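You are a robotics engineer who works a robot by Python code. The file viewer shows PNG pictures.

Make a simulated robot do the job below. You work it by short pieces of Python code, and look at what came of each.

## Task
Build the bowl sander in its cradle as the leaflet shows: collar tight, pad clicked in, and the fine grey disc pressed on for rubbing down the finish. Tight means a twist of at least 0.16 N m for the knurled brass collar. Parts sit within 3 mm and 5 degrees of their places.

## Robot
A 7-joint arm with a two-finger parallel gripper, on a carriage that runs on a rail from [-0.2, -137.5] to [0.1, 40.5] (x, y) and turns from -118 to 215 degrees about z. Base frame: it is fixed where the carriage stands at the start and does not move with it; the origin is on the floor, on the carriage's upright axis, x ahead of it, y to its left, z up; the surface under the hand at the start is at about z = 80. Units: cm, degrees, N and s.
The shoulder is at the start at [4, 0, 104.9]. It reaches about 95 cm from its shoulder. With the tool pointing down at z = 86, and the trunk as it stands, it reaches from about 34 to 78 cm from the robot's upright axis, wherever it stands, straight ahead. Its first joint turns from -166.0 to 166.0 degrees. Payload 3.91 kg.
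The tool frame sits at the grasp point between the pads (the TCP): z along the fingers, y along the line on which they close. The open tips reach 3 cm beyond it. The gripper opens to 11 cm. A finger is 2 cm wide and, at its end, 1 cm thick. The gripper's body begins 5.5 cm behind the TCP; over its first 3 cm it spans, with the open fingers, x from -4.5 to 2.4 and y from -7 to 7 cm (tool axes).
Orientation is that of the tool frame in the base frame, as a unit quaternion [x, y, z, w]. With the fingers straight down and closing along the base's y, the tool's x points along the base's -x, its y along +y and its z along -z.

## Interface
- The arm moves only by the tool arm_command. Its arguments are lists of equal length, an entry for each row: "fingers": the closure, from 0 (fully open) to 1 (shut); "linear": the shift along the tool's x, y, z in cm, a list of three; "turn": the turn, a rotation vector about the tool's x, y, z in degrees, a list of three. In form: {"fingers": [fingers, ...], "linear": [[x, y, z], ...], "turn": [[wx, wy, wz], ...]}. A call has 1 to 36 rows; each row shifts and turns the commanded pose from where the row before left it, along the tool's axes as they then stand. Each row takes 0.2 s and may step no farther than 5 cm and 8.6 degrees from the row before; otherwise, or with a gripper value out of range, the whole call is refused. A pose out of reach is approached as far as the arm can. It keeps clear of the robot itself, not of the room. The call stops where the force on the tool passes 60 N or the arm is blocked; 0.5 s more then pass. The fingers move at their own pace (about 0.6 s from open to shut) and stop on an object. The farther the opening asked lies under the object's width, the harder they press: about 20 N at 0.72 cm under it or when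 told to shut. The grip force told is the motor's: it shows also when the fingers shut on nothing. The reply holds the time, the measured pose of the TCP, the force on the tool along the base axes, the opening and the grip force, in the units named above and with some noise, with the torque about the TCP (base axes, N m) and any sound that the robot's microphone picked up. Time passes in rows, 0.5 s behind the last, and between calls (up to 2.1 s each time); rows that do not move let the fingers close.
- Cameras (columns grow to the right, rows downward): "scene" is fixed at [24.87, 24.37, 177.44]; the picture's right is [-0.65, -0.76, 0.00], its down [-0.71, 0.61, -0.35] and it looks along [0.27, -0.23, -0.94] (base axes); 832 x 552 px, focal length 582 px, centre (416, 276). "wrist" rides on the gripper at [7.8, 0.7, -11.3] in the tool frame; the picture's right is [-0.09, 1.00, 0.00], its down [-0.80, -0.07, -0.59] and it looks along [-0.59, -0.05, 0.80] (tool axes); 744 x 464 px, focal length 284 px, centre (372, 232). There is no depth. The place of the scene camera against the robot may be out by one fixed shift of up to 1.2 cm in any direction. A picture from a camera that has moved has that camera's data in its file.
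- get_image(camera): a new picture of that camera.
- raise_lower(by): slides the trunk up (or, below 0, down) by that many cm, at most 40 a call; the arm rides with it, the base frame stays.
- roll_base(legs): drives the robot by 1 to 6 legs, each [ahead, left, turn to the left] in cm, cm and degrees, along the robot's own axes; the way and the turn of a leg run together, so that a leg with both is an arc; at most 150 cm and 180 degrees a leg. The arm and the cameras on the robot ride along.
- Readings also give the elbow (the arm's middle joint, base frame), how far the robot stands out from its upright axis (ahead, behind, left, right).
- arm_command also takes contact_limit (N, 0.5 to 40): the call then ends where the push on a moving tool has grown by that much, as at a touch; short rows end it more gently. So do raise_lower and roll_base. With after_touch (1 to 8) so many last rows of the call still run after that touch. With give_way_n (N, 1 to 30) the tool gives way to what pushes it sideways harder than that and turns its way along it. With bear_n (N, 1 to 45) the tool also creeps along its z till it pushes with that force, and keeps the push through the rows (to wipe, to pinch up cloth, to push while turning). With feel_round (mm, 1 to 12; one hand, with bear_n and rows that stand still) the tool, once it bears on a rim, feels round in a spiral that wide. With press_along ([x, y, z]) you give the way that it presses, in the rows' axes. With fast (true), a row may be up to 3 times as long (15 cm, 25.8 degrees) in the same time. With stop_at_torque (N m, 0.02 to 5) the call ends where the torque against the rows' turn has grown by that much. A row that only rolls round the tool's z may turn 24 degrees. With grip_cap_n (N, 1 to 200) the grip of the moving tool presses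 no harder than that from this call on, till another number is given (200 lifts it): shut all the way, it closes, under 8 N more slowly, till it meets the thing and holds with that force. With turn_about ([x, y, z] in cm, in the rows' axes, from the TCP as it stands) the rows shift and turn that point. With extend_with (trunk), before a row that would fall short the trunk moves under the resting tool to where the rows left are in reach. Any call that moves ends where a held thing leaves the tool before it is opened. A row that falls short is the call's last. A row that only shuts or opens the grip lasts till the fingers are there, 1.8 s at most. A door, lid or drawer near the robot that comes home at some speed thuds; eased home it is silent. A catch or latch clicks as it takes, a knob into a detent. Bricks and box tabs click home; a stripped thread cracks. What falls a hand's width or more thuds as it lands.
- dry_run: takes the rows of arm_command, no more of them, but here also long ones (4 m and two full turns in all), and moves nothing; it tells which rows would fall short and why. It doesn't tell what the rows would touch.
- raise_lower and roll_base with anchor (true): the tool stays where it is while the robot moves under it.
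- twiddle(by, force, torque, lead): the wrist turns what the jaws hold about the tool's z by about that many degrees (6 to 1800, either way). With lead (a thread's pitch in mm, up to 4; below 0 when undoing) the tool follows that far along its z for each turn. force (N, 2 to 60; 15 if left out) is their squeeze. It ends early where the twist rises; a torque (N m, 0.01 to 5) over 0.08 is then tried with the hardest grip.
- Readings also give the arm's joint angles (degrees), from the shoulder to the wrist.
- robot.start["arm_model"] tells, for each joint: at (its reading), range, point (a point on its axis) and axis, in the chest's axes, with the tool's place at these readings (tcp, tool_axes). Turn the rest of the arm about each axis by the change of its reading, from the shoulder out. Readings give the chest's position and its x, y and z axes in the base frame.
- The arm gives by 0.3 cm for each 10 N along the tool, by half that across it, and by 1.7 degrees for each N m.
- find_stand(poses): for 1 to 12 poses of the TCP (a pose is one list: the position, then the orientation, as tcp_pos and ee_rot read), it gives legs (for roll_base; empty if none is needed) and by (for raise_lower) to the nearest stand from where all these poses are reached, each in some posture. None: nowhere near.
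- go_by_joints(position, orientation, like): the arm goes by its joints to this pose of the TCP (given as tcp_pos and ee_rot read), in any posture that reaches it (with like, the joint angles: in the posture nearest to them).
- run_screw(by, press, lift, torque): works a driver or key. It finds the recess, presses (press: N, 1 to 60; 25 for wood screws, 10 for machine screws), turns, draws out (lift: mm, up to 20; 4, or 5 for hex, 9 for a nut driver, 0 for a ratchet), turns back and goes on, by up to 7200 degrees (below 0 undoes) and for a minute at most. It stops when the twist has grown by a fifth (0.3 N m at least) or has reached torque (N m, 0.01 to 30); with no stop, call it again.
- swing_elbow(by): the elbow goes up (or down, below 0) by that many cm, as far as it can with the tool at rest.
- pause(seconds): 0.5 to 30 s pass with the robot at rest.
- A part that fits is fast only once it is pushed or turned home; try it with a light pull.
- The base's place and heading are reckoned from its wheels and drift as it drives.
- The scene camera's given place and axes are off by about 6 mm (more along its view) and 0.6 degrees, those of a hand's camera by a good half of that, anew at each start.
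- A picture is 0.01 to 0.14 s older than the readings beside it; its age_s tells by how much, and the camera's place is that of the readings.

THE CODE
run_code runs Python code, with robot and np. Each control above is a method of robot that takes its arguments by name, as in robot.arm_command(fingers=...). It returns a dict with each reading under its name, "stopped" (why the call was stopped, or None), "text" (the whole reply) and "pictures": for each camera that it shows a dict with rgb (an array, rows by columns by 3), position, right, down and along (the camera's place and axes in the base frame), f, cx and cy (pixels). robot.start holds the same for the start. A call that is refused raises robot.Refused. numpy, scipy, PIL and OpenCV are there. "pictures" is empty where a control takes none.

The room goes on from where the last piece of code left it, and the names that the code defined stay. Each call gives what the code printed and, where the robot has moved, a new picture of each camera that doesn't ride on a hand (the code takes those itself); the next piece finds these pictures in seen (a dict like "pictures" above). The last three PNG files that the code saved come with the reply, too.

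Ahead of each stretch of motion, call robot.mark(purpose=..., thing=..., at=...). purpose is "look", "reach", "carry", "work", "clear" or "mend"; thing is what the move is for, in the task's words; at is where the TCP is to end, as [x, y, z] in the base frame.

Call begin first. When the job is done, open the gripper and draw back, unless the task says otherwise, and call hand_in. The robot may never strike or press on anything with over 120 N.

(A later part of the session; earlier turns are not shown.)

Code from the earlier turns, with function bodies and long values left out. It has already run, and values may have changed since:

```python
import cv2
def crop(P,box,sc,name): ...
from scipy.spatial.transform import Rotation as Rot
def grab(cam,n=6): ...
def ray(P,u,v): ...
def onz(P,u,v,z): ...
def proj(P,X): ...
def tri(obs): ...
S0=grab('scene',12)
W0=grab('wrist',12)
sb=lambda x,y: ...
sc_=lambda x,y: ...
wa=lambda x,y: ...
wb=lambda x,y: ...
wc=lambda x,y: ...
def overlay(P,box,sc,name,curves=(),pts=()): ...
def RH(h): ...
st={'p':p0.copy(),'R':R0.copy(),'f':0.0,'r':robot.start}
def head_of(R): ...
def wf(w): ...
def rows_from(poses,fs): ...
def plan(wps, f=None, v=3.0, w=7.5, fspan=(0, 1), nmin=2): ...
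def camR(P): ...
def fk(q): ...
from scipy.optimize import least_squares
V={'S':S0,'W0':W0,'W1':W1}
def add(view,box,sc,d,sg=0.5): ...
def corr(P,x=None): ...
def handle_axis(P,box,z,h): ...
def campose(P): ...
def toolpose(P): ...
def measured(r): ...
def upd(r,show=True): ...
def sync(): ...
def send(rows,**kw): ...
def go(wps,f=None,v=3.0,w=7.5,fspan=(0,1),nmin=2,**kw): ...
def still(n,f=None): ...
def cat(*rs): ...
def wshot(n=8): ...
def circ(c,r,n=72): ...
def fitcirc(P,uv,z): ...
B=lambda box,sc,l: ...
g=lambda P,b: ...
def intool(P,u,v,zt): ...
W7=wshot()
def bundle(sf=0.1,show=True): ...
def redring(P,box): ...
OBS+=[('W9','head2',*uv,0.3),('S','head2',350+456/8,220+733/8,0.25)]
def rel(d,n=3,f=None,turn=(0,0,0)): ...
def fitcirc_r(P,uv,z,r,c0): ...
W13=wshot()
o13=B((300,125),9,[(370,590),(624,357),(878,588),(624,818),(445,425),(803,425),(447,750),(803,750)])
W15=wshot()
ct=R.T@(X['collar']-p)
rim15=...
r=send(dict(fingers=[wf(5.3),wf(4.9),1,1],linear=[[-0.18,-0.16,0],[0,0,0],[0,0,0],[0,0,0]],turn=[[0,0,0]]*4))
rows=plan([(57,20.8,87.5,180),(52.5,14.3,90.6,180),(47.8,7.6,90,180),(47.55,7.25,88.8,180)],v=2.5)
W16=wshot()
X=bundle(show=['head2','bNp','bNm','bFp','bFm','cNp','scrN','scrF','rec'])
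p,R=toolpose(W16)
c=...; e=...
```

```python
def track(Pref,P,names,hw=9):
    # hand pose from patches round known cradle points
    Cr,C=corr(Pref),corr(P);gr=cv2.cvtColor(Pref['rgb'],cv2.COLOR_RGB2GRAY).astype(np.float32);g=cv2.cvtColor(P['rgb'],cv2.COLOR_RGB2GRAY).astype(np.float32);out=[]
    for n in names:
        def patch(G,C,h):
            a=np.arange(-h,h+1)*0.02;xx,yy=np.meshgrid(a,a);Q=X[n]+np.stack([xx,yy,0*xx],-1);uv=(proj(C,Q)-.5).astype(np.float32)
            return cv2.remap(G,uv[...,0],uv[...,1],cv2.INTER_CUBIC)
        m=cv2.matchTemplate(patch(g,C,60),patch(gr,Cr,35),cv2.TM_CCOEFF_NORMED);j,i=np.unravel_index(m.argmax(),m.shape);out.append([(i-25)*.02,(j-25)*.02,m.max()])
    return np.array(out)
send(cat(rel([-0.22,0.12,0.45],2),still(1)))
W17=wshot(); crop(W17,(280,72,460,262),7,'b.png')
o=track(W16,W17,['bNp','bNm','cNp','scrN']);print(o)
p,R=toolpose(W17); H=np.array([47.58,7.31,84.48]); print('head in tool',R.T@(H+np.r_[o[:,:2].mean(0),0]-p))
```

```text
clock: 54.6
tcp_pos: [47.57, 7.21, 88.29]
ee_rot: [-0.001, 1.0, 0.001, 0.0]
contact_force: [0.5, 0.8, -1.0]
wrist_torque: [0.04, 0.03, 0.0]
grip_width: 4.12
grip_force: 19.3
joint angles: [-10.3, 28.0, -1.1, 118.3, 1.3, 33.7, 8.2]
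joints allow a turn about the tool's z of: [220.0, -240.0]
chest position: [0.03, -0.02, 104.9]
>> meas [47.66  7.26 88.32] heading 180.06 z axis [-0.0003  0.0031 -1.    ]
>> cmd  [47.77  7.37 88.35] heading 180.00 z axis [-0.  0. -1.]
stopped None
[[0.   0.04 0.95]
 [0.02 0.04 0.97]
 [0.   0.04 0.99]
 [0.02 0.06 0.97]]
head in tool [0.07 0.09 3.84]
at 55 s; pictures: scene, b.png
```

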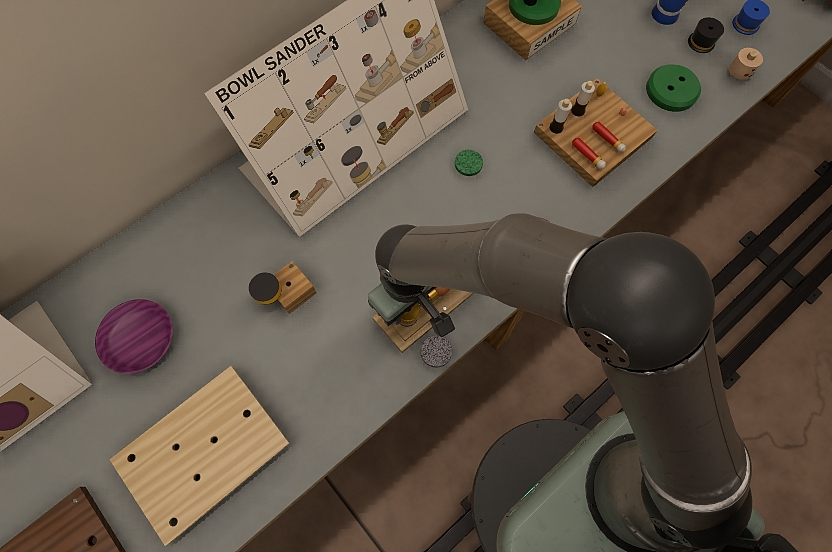

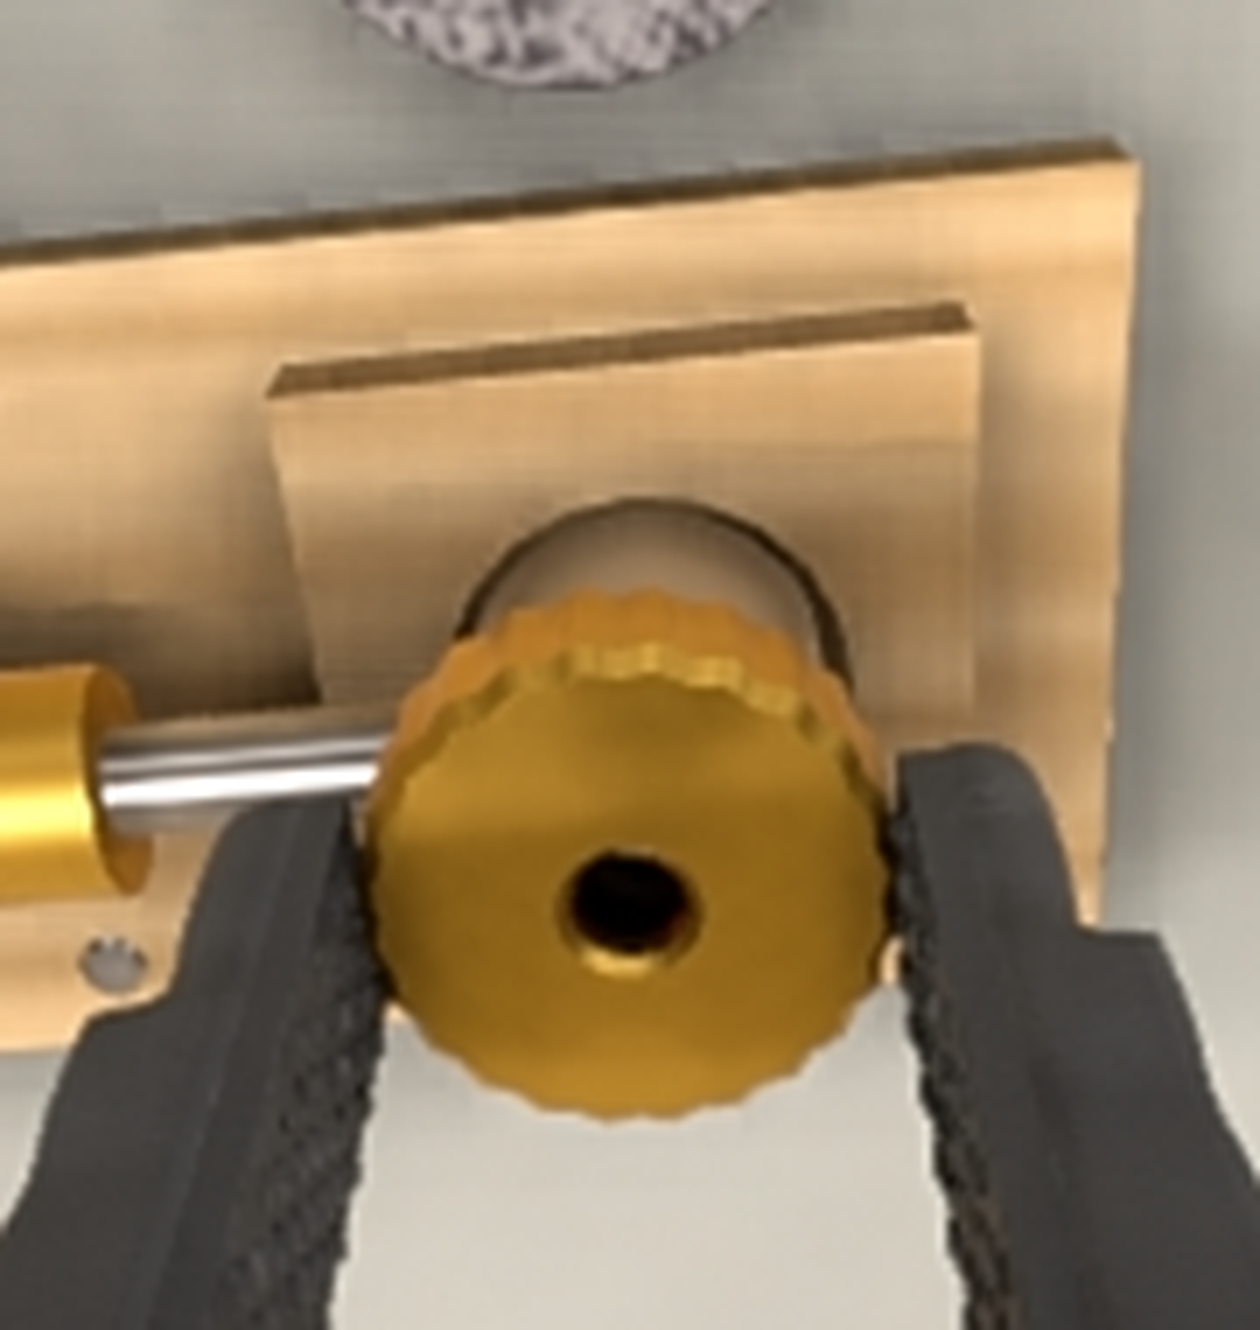

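```python
send(cat(rel([0,0.07,0.0],1),still(7)),bear_n=4)
W18=wshot(); crop(W18,(280,72,460,262),7,'b.png')
o=track(W16,W18,['bNp','bNm','cNp','scrN']);print(o)
p,R=toolpose(W18); print('head in tool',R.T@(H+np.r_[o[:,:2].mean(0),0]-p))
```

```text
clock: 56.4
tcp_pos: [47.67, 7.39, 87.81]
ee_rot: [-0.001, 1.0, 0.001, 0.0]
contact_force: [-0.5, -0.8, 3.0]
mean force: [0.0, 0.03, 1.91]
wrist_torque: [-0.01, 0.07, 0.0]
grip_width: 4.12
grip_force: 20.5
joint angles: [-10.4, 28.6, -1.1, 118.4, 1.3, 33.1, 8.3]
joints allow a turn about the tool's z of: [220.0, -240.0]
chest position: [-0.0, -0.02, 104.9]
>> meas [47.65  7.35 87.82] heading 180.05 z axis [-0.0016  0.0026 -1.    ]
>> cmd  [47.77  7.44 88.35] heading 180.00 z axis [-0.  0. -1.]
stopped None
[[0.   0.02 0.98]
 [0.   0.06 0.98]
 [0.   0.   1.  ]
 [0.02 0.06 0.95]]
head in tool [ 0.06 -0.02  3.34]
at 56 s; pictures: scene, b.png
```

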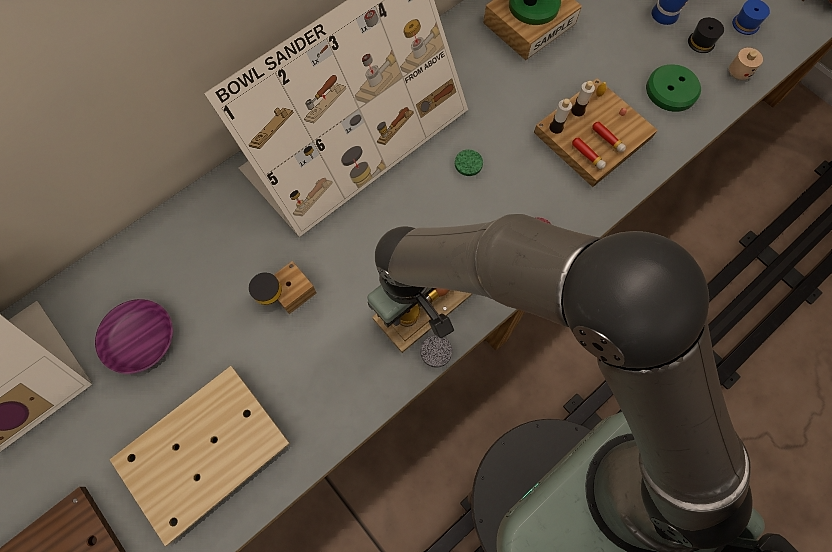

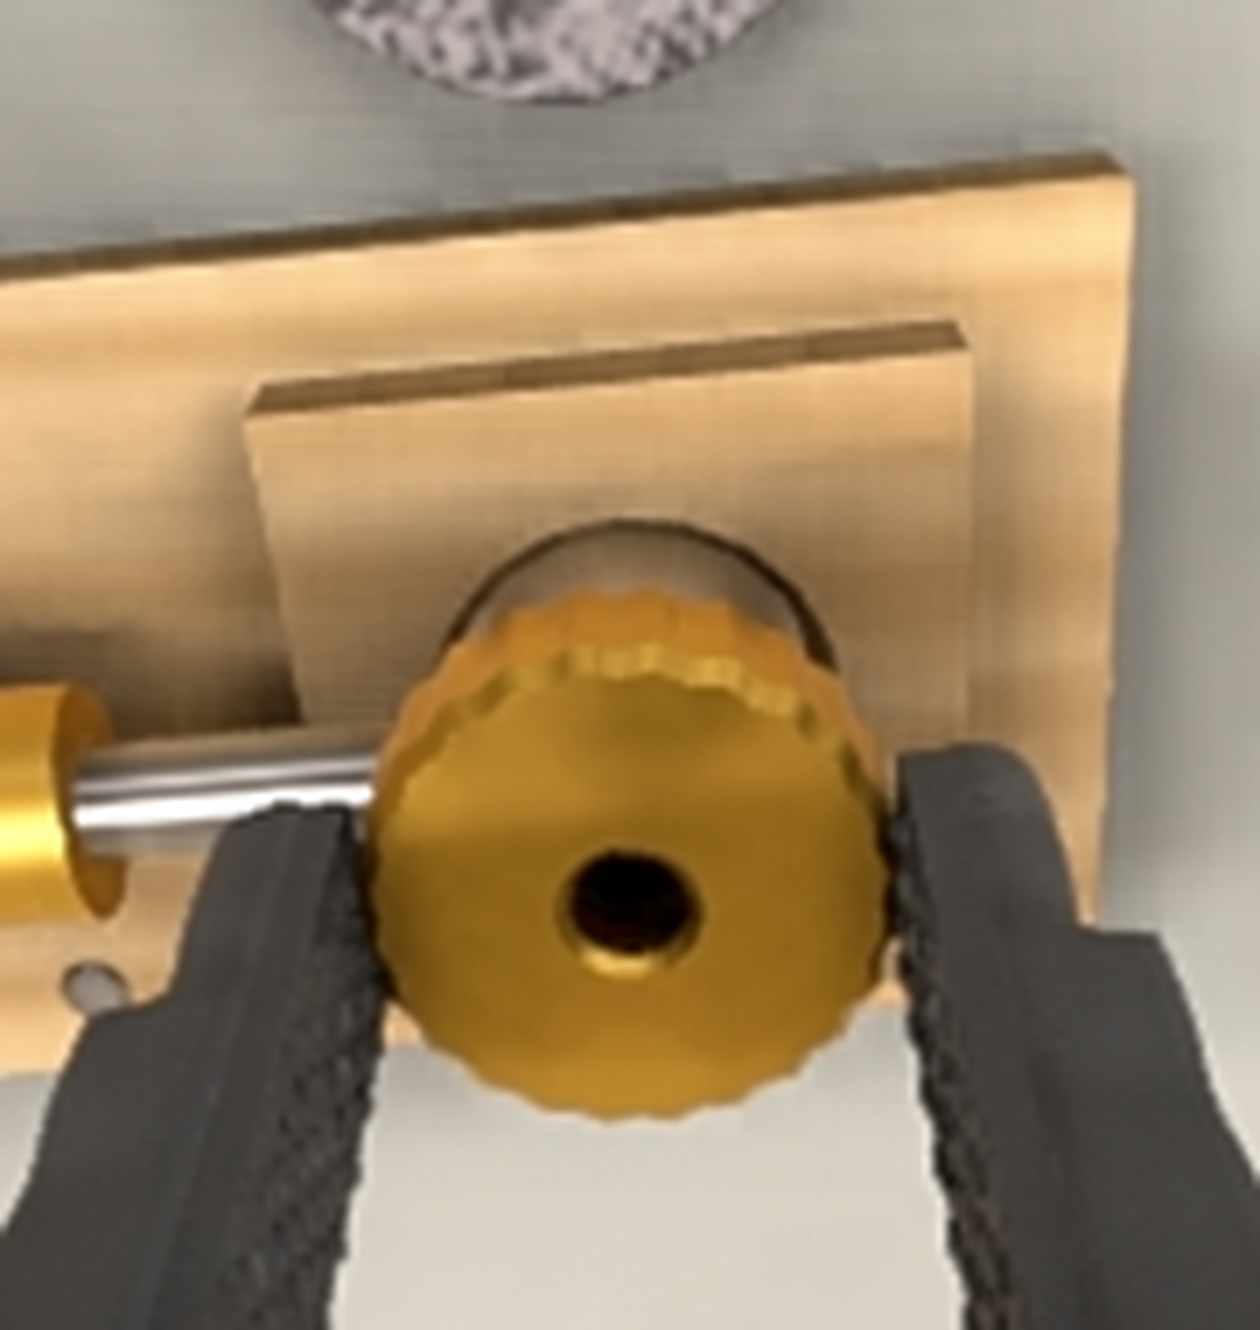

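```python
robot.mark(purpose='work',thing='screw the knurled brass collar tight',at=[47.6,7.33,87.3])
ang=[6,12,14,14,14,14,14,12,8]
send(dict(fingers=[1]*len(ang),linear=[[0,0,0]]*len(ang),turn=[[0,0,a] for a in ang]),bear_n=5,stop_at_torque=0.2,turn_about=[0.06,0,0])
W19=wshot(); crop(W19,(280,72,460,262),7,'b.png')
```

```text
clock: 58.7
tcp_pos: [47.54, 7.27, 87.82]
ee_rot: [0.81, 0.586, 0.0, -0.002]
contact_force: [-0.6, -1.2, 2.3]
wrist_torque: [-0.01, -0.03, 0.05]
grip_width: 4.12
grip_force: 20.0
joint angles: [-32.8, 31.5, -28.2, 118.6, 25.3, 35.7, 95.5]
joints allow a turn about the tool's z of: [110.0, -340.0]
chest position: [-0.0, -0.02, 104.89]
>> meas [47.58  7.24 87.82] heading 71.74 z axis [-0.0006  0.0028 -1.    ]
>> cmd  [47.65  7.35 87.82] heading 72.05 z axis [-0.0016  0.0026 -1.    ]
stopped None
at 59 s; pictures: scene, b.png
```

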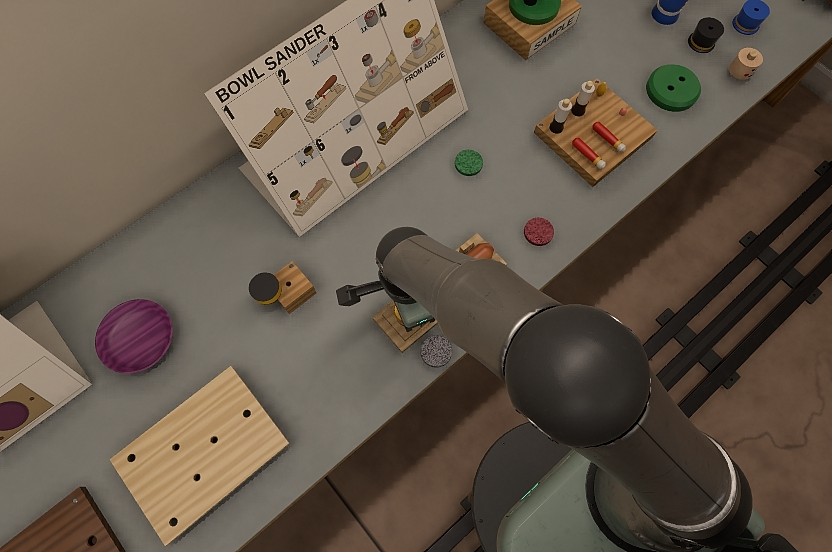

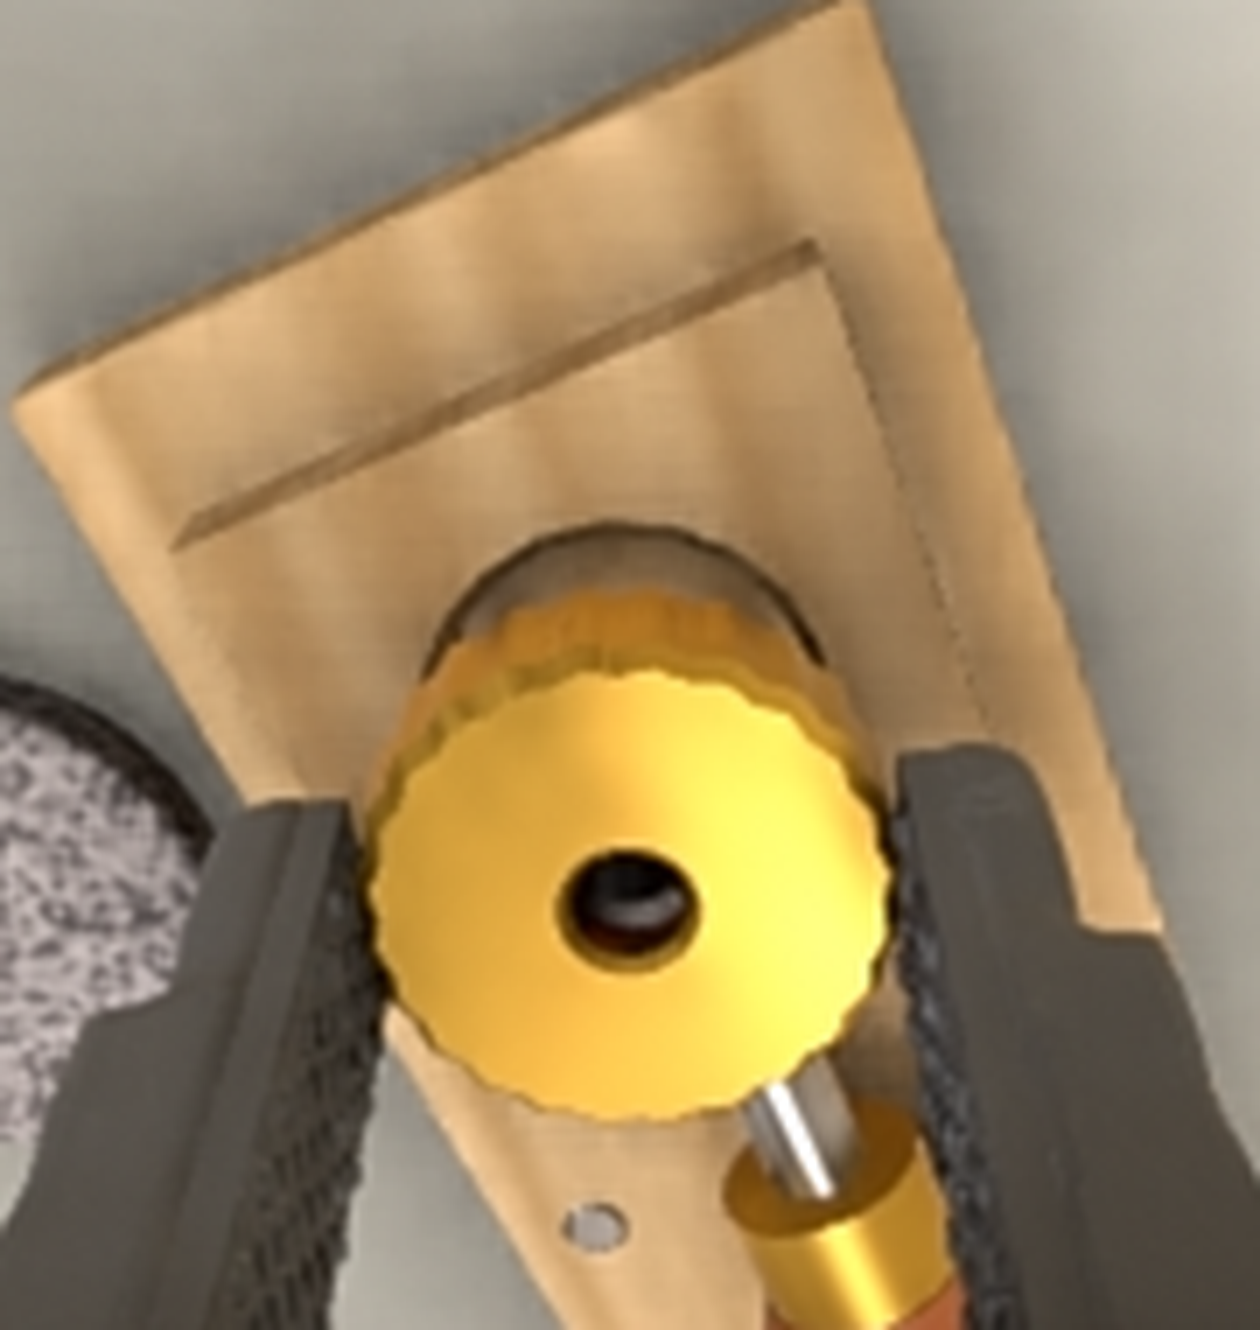

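```python
r=robot.twiddle(by=720,force=18,torque=0.25,lead=1.5); upd(r); sync(); st['f']=wf(r['grip_width'])
W20=wshot(); crop(W20,(280,72,460,262),7,'b.png'); crop(W20,(0,0,744,464),2,'a.png')
```

```text
clock: 87.4
tcp_pos: [47.7, 7.42, 87.67]
ee_rot: [0.811, 0.586, 0.001, 0.002]
contact_force: [-0.7, 0.4, 0.1]
mean force: [-0.07, -0.15, 0.03]
wrist_torque: [-0.01, -0.01, -0.02]
grip_width: 6.21
grip_force: 0.1
joint angles: [-32.7, 31.7, -27.7, 118.8, 25.2, 35.0, 96.0]
chest position: [0.02, -0.02, 104.9]
fingers rolled: 720.0
strokes: 6
>> meas [47.58  7.4  87.56] heading 71.61 z axis [ 0.0031 -0.0002 -1.    ]
>> cmd  [47.58  7.24 87.82] heading 71.74 z axis [-0.0006  0.0028 -1.    ]
stopped None
at 87 s; pictures: scene, b.png, a.png
```

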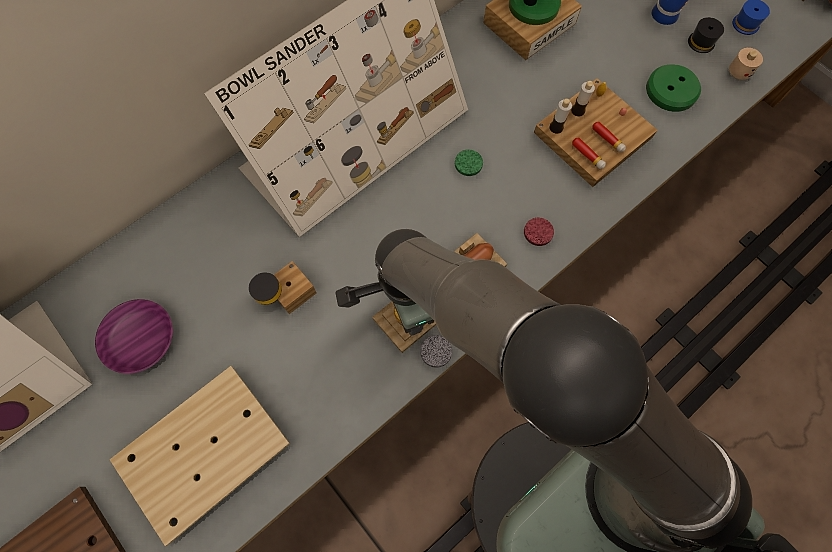

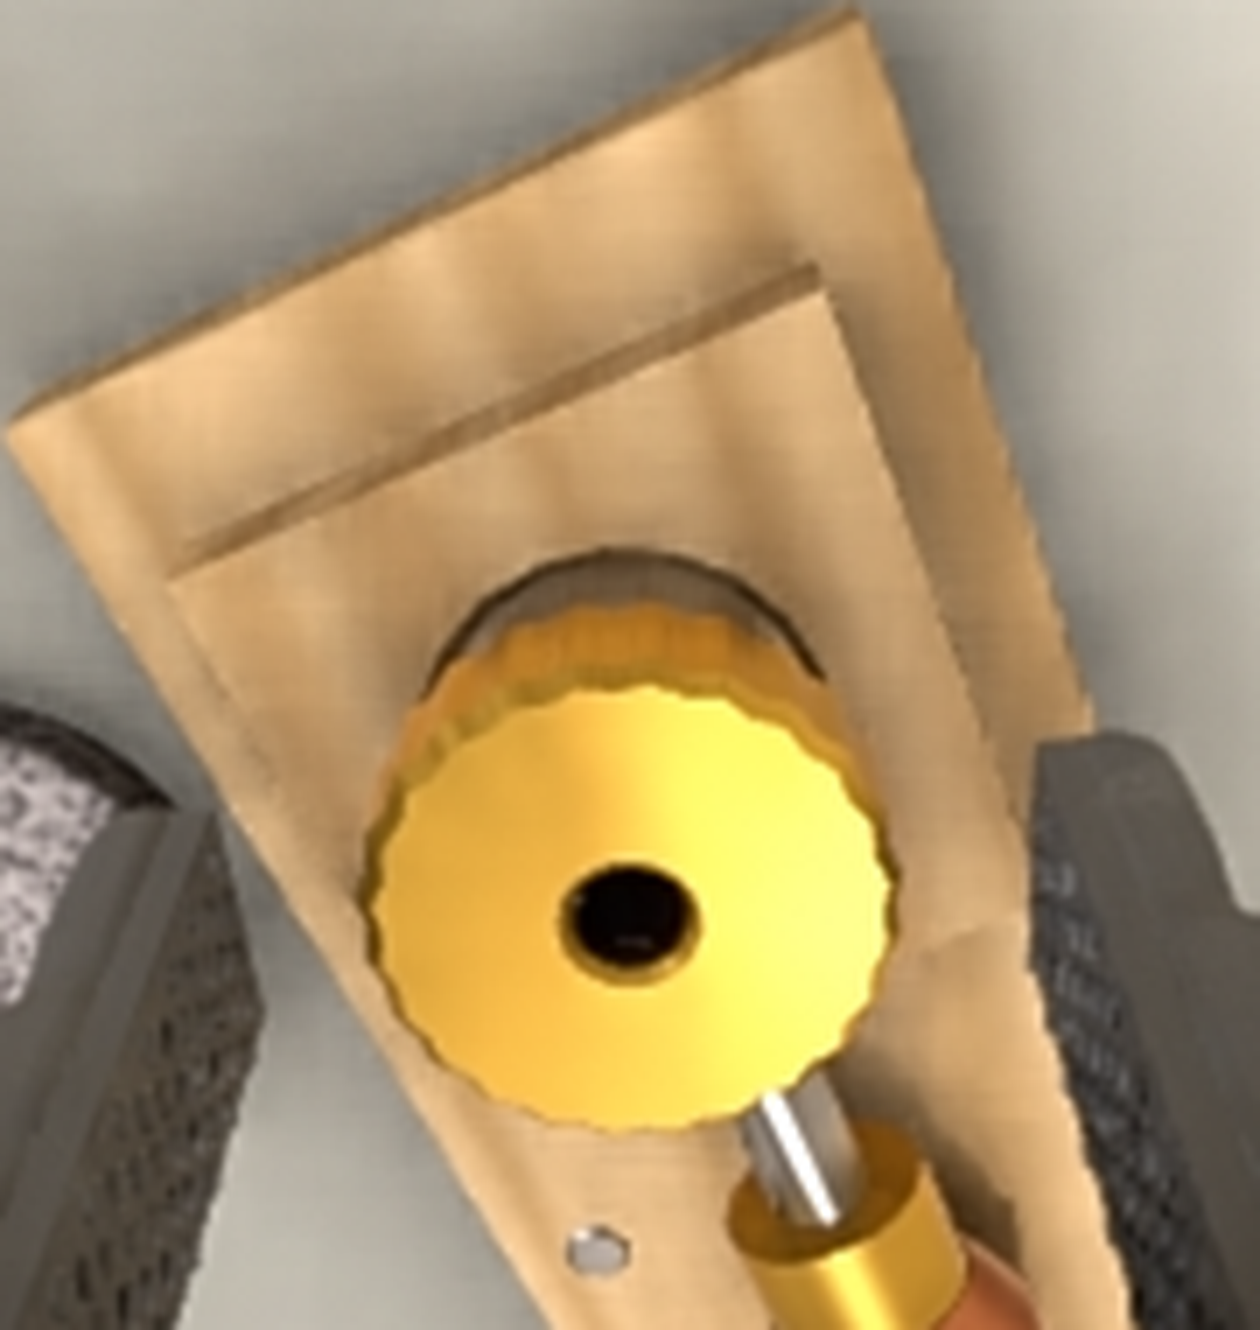

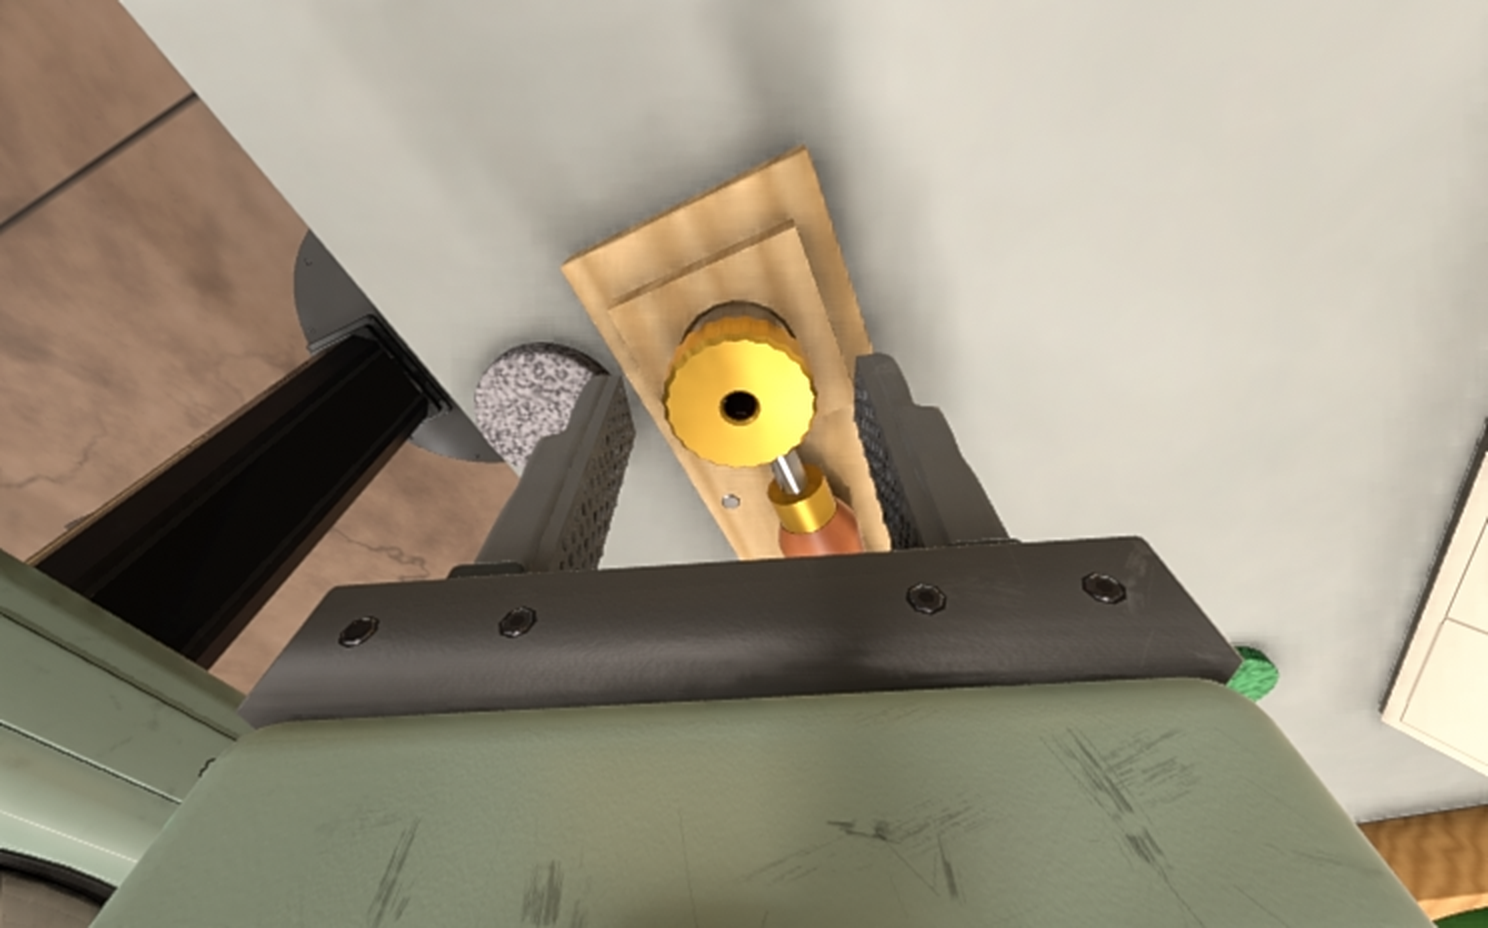

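```python
r=robot.twiddle(by=900,force=18,torque=0.25,lead=1.5); upd(r); sync(); st['f']=wf(r['grip_width'])
W21=wshot(); crop(W21,(280,72,460,262),7,'b.png'); crop(W21,(0,0,744,464),2,'a.png')
```

```text
clock: 103.6
tcp_pos: [47.53, 7.44, 87.45]
ee_rot: [0.854, 0.521, 0.0, 0.0]
contact_force: [0.8, 0.1, -0.1]
mean force: [0.06, -0.15, -0.02]
wrist_torque: [0.0, -0.03, -0.01]
grip_width: 6.21
grip_force: 0.0
joint angles: [-34.4, 32.5, -29.9, 118.6, 27.2, 35.8, 103.1]
chest position: [0.02, -0.02, 104.9]
fingers rolled: 246.0
strokes: 4
stopped: the twist at the wrist rose to the torque asked for
>> meas [47.53  7.38 87.41] heading 62.75 z axis [-0.0023 -0.0007 -1.    ]
>> cmd  [47.58  7.4  87.56] heading 71.61 z axis [ 0.0031 -0.0002 -1.    ]
stopped the twist at the wrist rose to the torque asked for
at 104 s; pictures: scene, b.png, a.png
```

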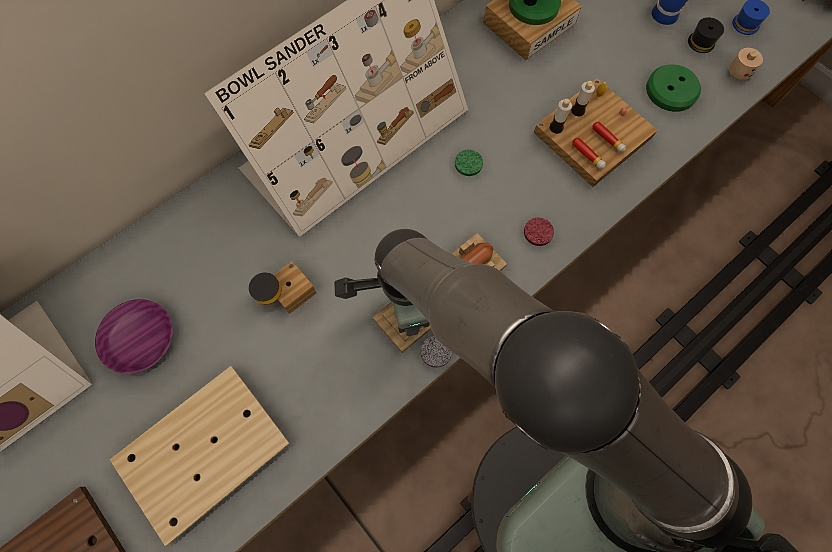

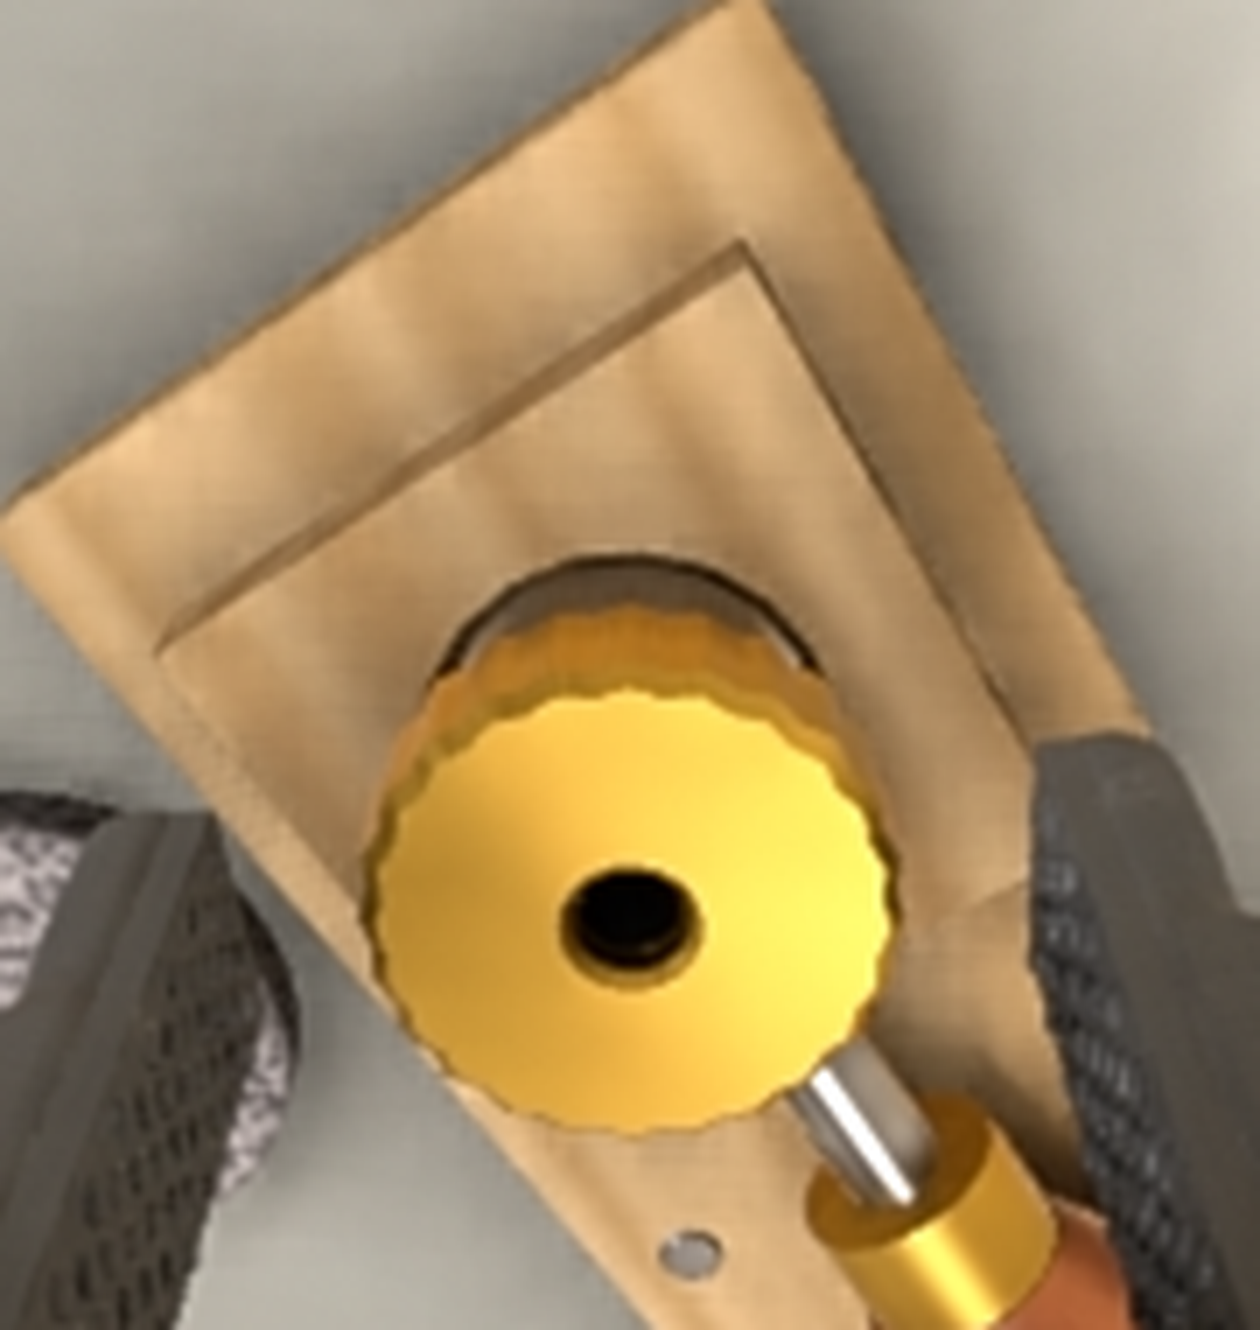

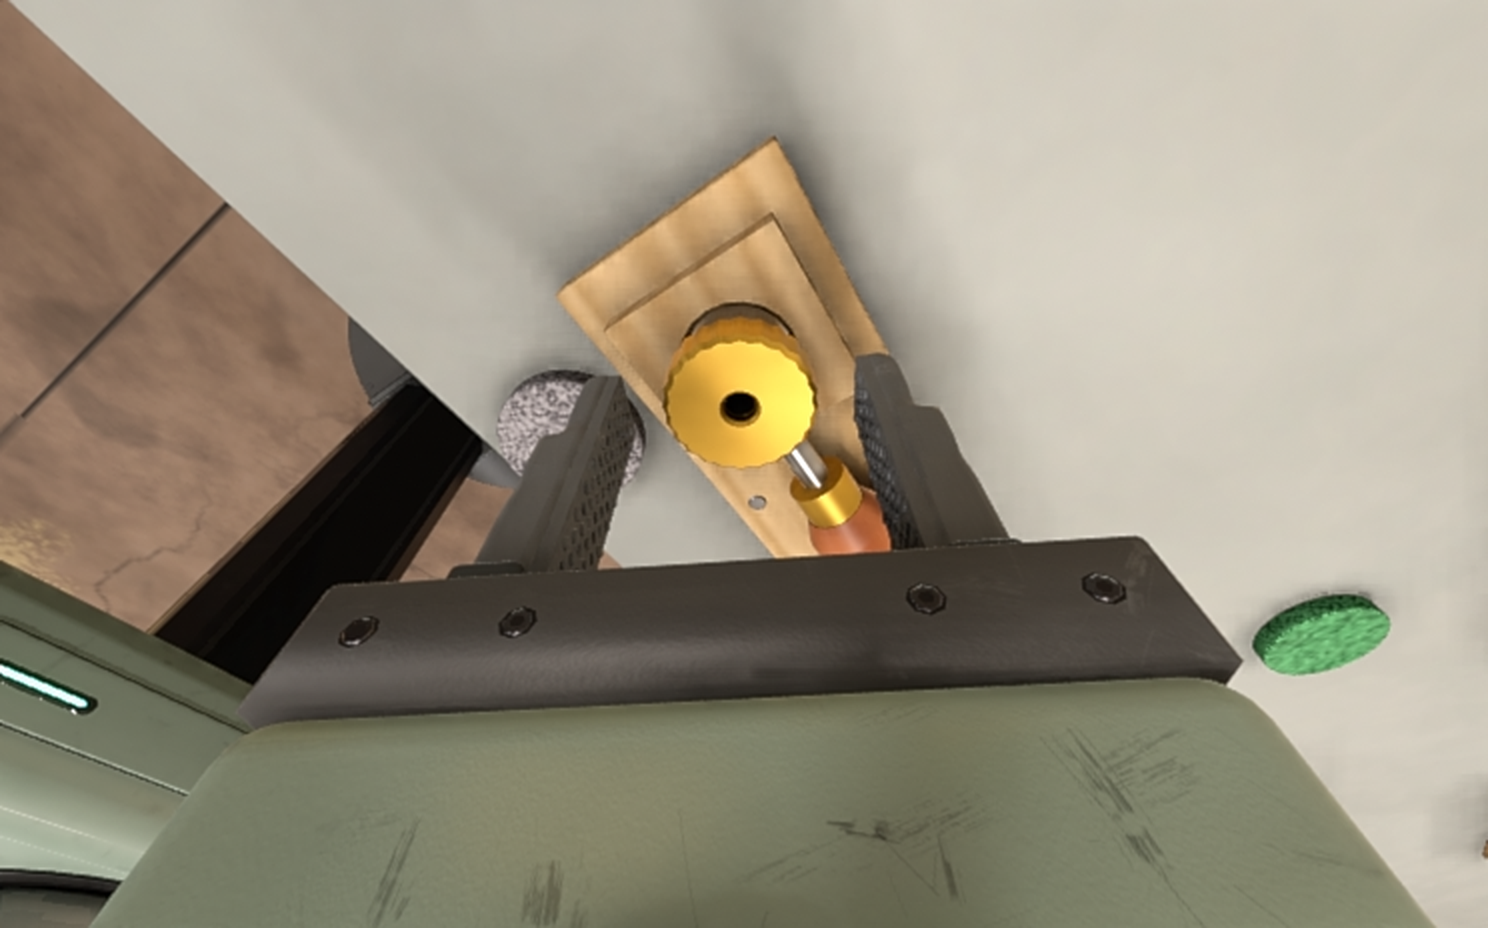

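```python
S21=grab('scene',8)
print(cv2.phaseCorrelate(g(S0,(240,265,290,312)),g(S21,(240,265,290,312))))
def circ3(c,a,r,n=120):
    a=np.array(a,float);a/=np.linalg.norm(a);u=np.cross(a,[0,1,0]);u/=np.linalg.norm(u);v=np.cross(a,u);t=np.linspace(0,2*np.pi,n+1)
    return np.array(c)+r*(np.outer(np.cos(t),u)+np.outer(np.sin(t),v))
def cres(P,uv,c,a,r):
    C=corr(P);out=[]
    for u,v in uv:
        o,d=ray(C,u,v);t=((c-o)@a)/(d@a);q=o+t*d;e=q-c;q2=c+e*r/np.linalg.norm(e)
        out.append(np.sign(np.linalg.norm(e)-r)*np.linalg.norm(proj(C,q2)-[u,v]))
    return np.array(out)
top7=B((520,165),6,[(727,580),(760,480),(860,365),(1000,272),(1150,215),(1270,198),(1335,207),(1340,497),(1250,565),(1100,640),(920,680),(800,662),(745,625)])
top0=B((590,115),8,[(518,1140),(540,1085),(620,1028),(720,1003),(790,1020),(808,1052),(775,1112),(690,1168),(590,1192),(535,1176)])
topS=B((235,250),9,[(122,340),(160,245),(270,200),(365,240),(398,320),(365,410),(260,459),(160,425)])
bot7=B((520,165),6,[(574,430),(600,345),(690,235),(830,143),(960,97),(1060,86),(588,485)])
def pres(z):
    a=np.array([z[3],z[4],1]);a/=np.linalg.norm(a)
    return np.r_[cres(W7,top7,z[:3],a,z[5]),cres(W0,top0,z[:3],a,z[5]),cres(S0,topS,z[:3],a,z[5]),cres(W7,bot7,z[:3]-a*z[6],a,z[5])]
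s=least_squares(pres,[65.5,22.87,86.6,0,0,2.5,1.8]);print(np.array2string(s.x,precision=3),np.std(s.fun)); PD=s.x.copy()
a=np.array([PD[3],PD[4],1]);a/=np.linalg.norm(a);L=(PD[2]-79.96)/a[2];print('foot',PD[:3]-a*L,L,np.degrees(np.arccos(a[2])))
cur=[circ3(PD[:3],a,PD[5]),circ3(PD[:3]-a*PD[6],a,PD[5]),circ3(PD[:3]-a*L,a,.4),circ3(PD[:3]-a*(L-2),a,.4)]
overlay(corr(W7),(520,165,744,300),6,'a.png',cur); overlay(corr(W0),(590,195,744,275),8,'b.png',cur)
print('foot seen',onz(corr(W7),520+555/6,165+128/6,79.96))
```

```text
((0.027229945750729456, 0.006085404253344251), 1.0020002475877603)
[65.613 22.904 86.569 -0.013  0.026  2.496  1.96 ] 0.46083565969075063
foot [65.7  22.73 79.96] 6.611911192209385 1.638820579597842
foot seen [65.93 22.56 79.96]
at 104 s; pictures: a.png, b.png
```

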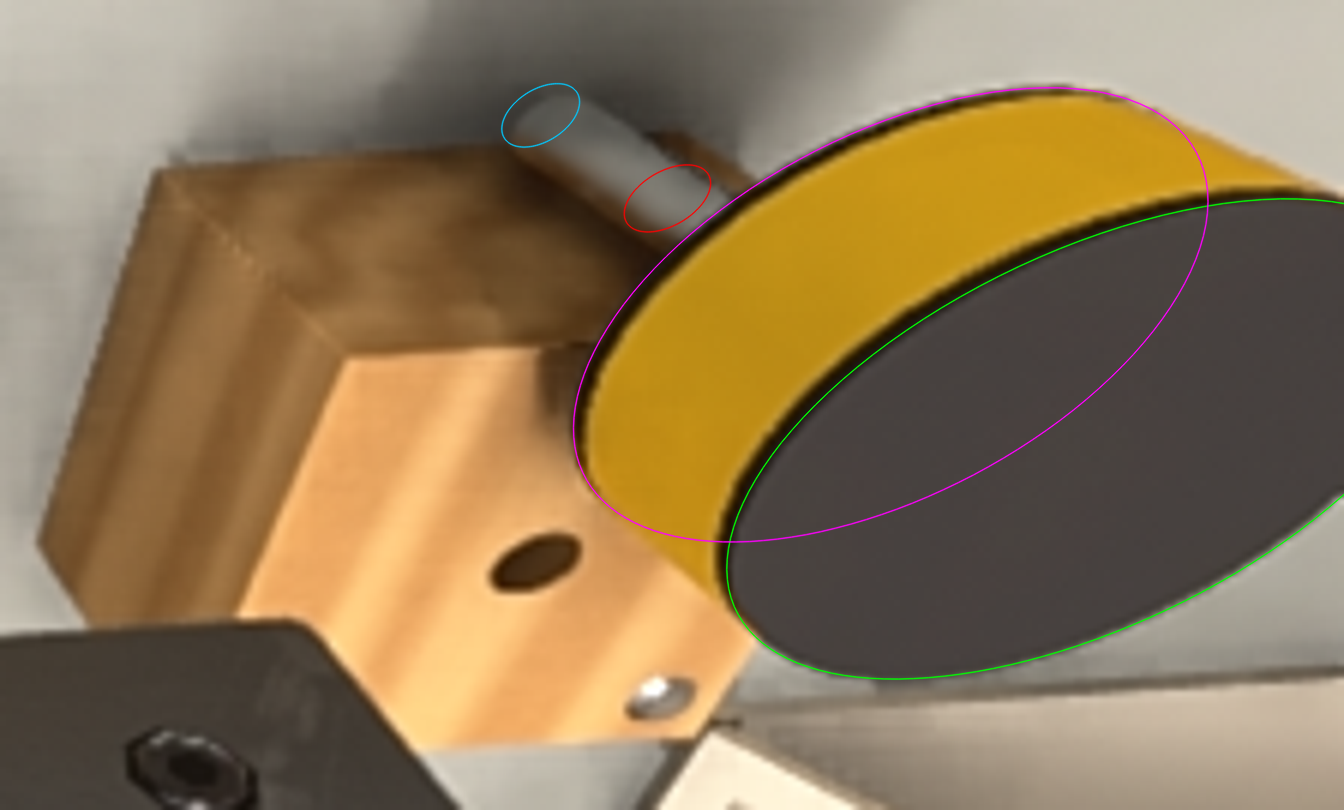

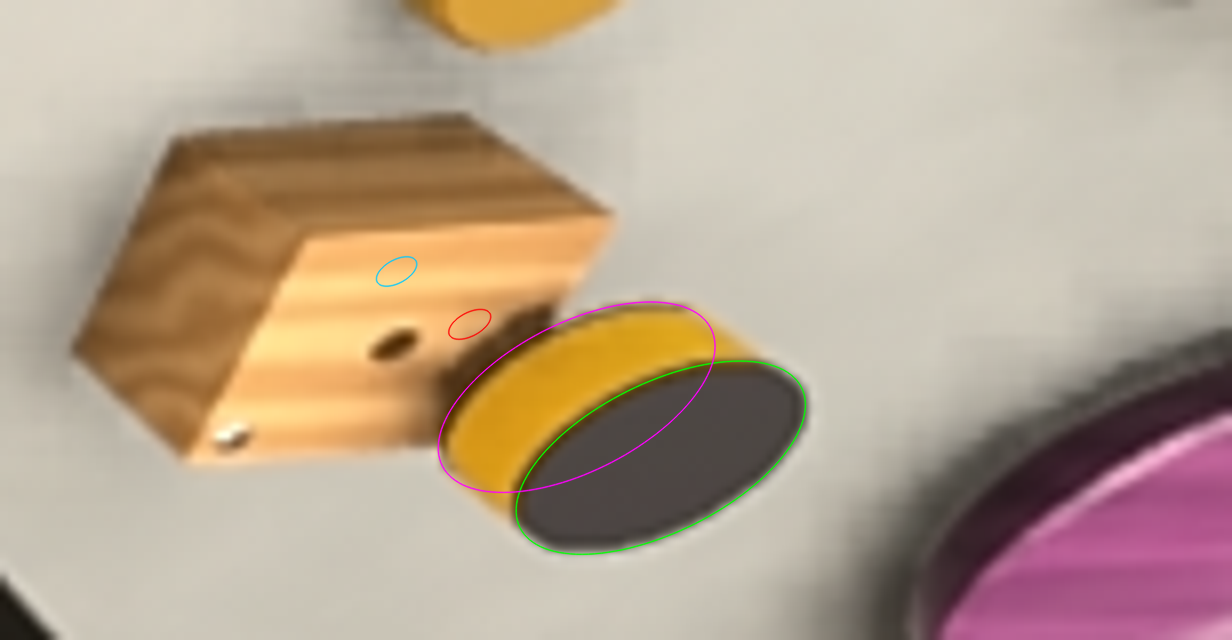

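```python
st['R']=RH(62.75)
robot.mark(purpose='reach',thing='pad',at=[65.6,22.9,87.9])
rows=plan([(47.7,8.0,90.3,65),(50.5,15.8,91,88)],f=wf(7.2),v=2.5)
send(cat(rows,still(1,wf(7.2))))
W22=wshot(); crop(W22,(0,0,744,464),2,'a.png')
uv=proj(corr(W22),[65.6,22.9,84]);b22=(int(uv[0]-100),max(0,int(uv[1]-70)),int(uv[0]+100),int(uv[1]+100));print(b22); crop(W22,b22,7,'b.png')
```

```text
clock: 105.3
tcp_pos: [50.42, 15.93, 91.29]
ee_rot: [0.719, 0.695, -0.002, 0.001]
contact_force: [0.3, 0.2, -0.6]
wrist_torque: [0.03, 0.0, 0.02]
grip_width: 7.21
grip_force: 0.0
joint angles: [-39.2, 32.5, -25.6, 107.9, 19.3, 44.0, 94.9]
joints allow a turn about the tool's z of: [110.0, -330.0]
chest position: [0.02, -0.03, 104.9]
>> meas [50.47 15.99 91.2 ] heading 88.10 z axis [-0.0013 -0.0034 -1.    ]
>> cmd  [50.5 15.8 91. ] heading 88.00 z axis [ 0.  0. -1.]
stopped None
(560, 0, 760, 100)
at 105 s; pictures: scene, a.png, b.png
```

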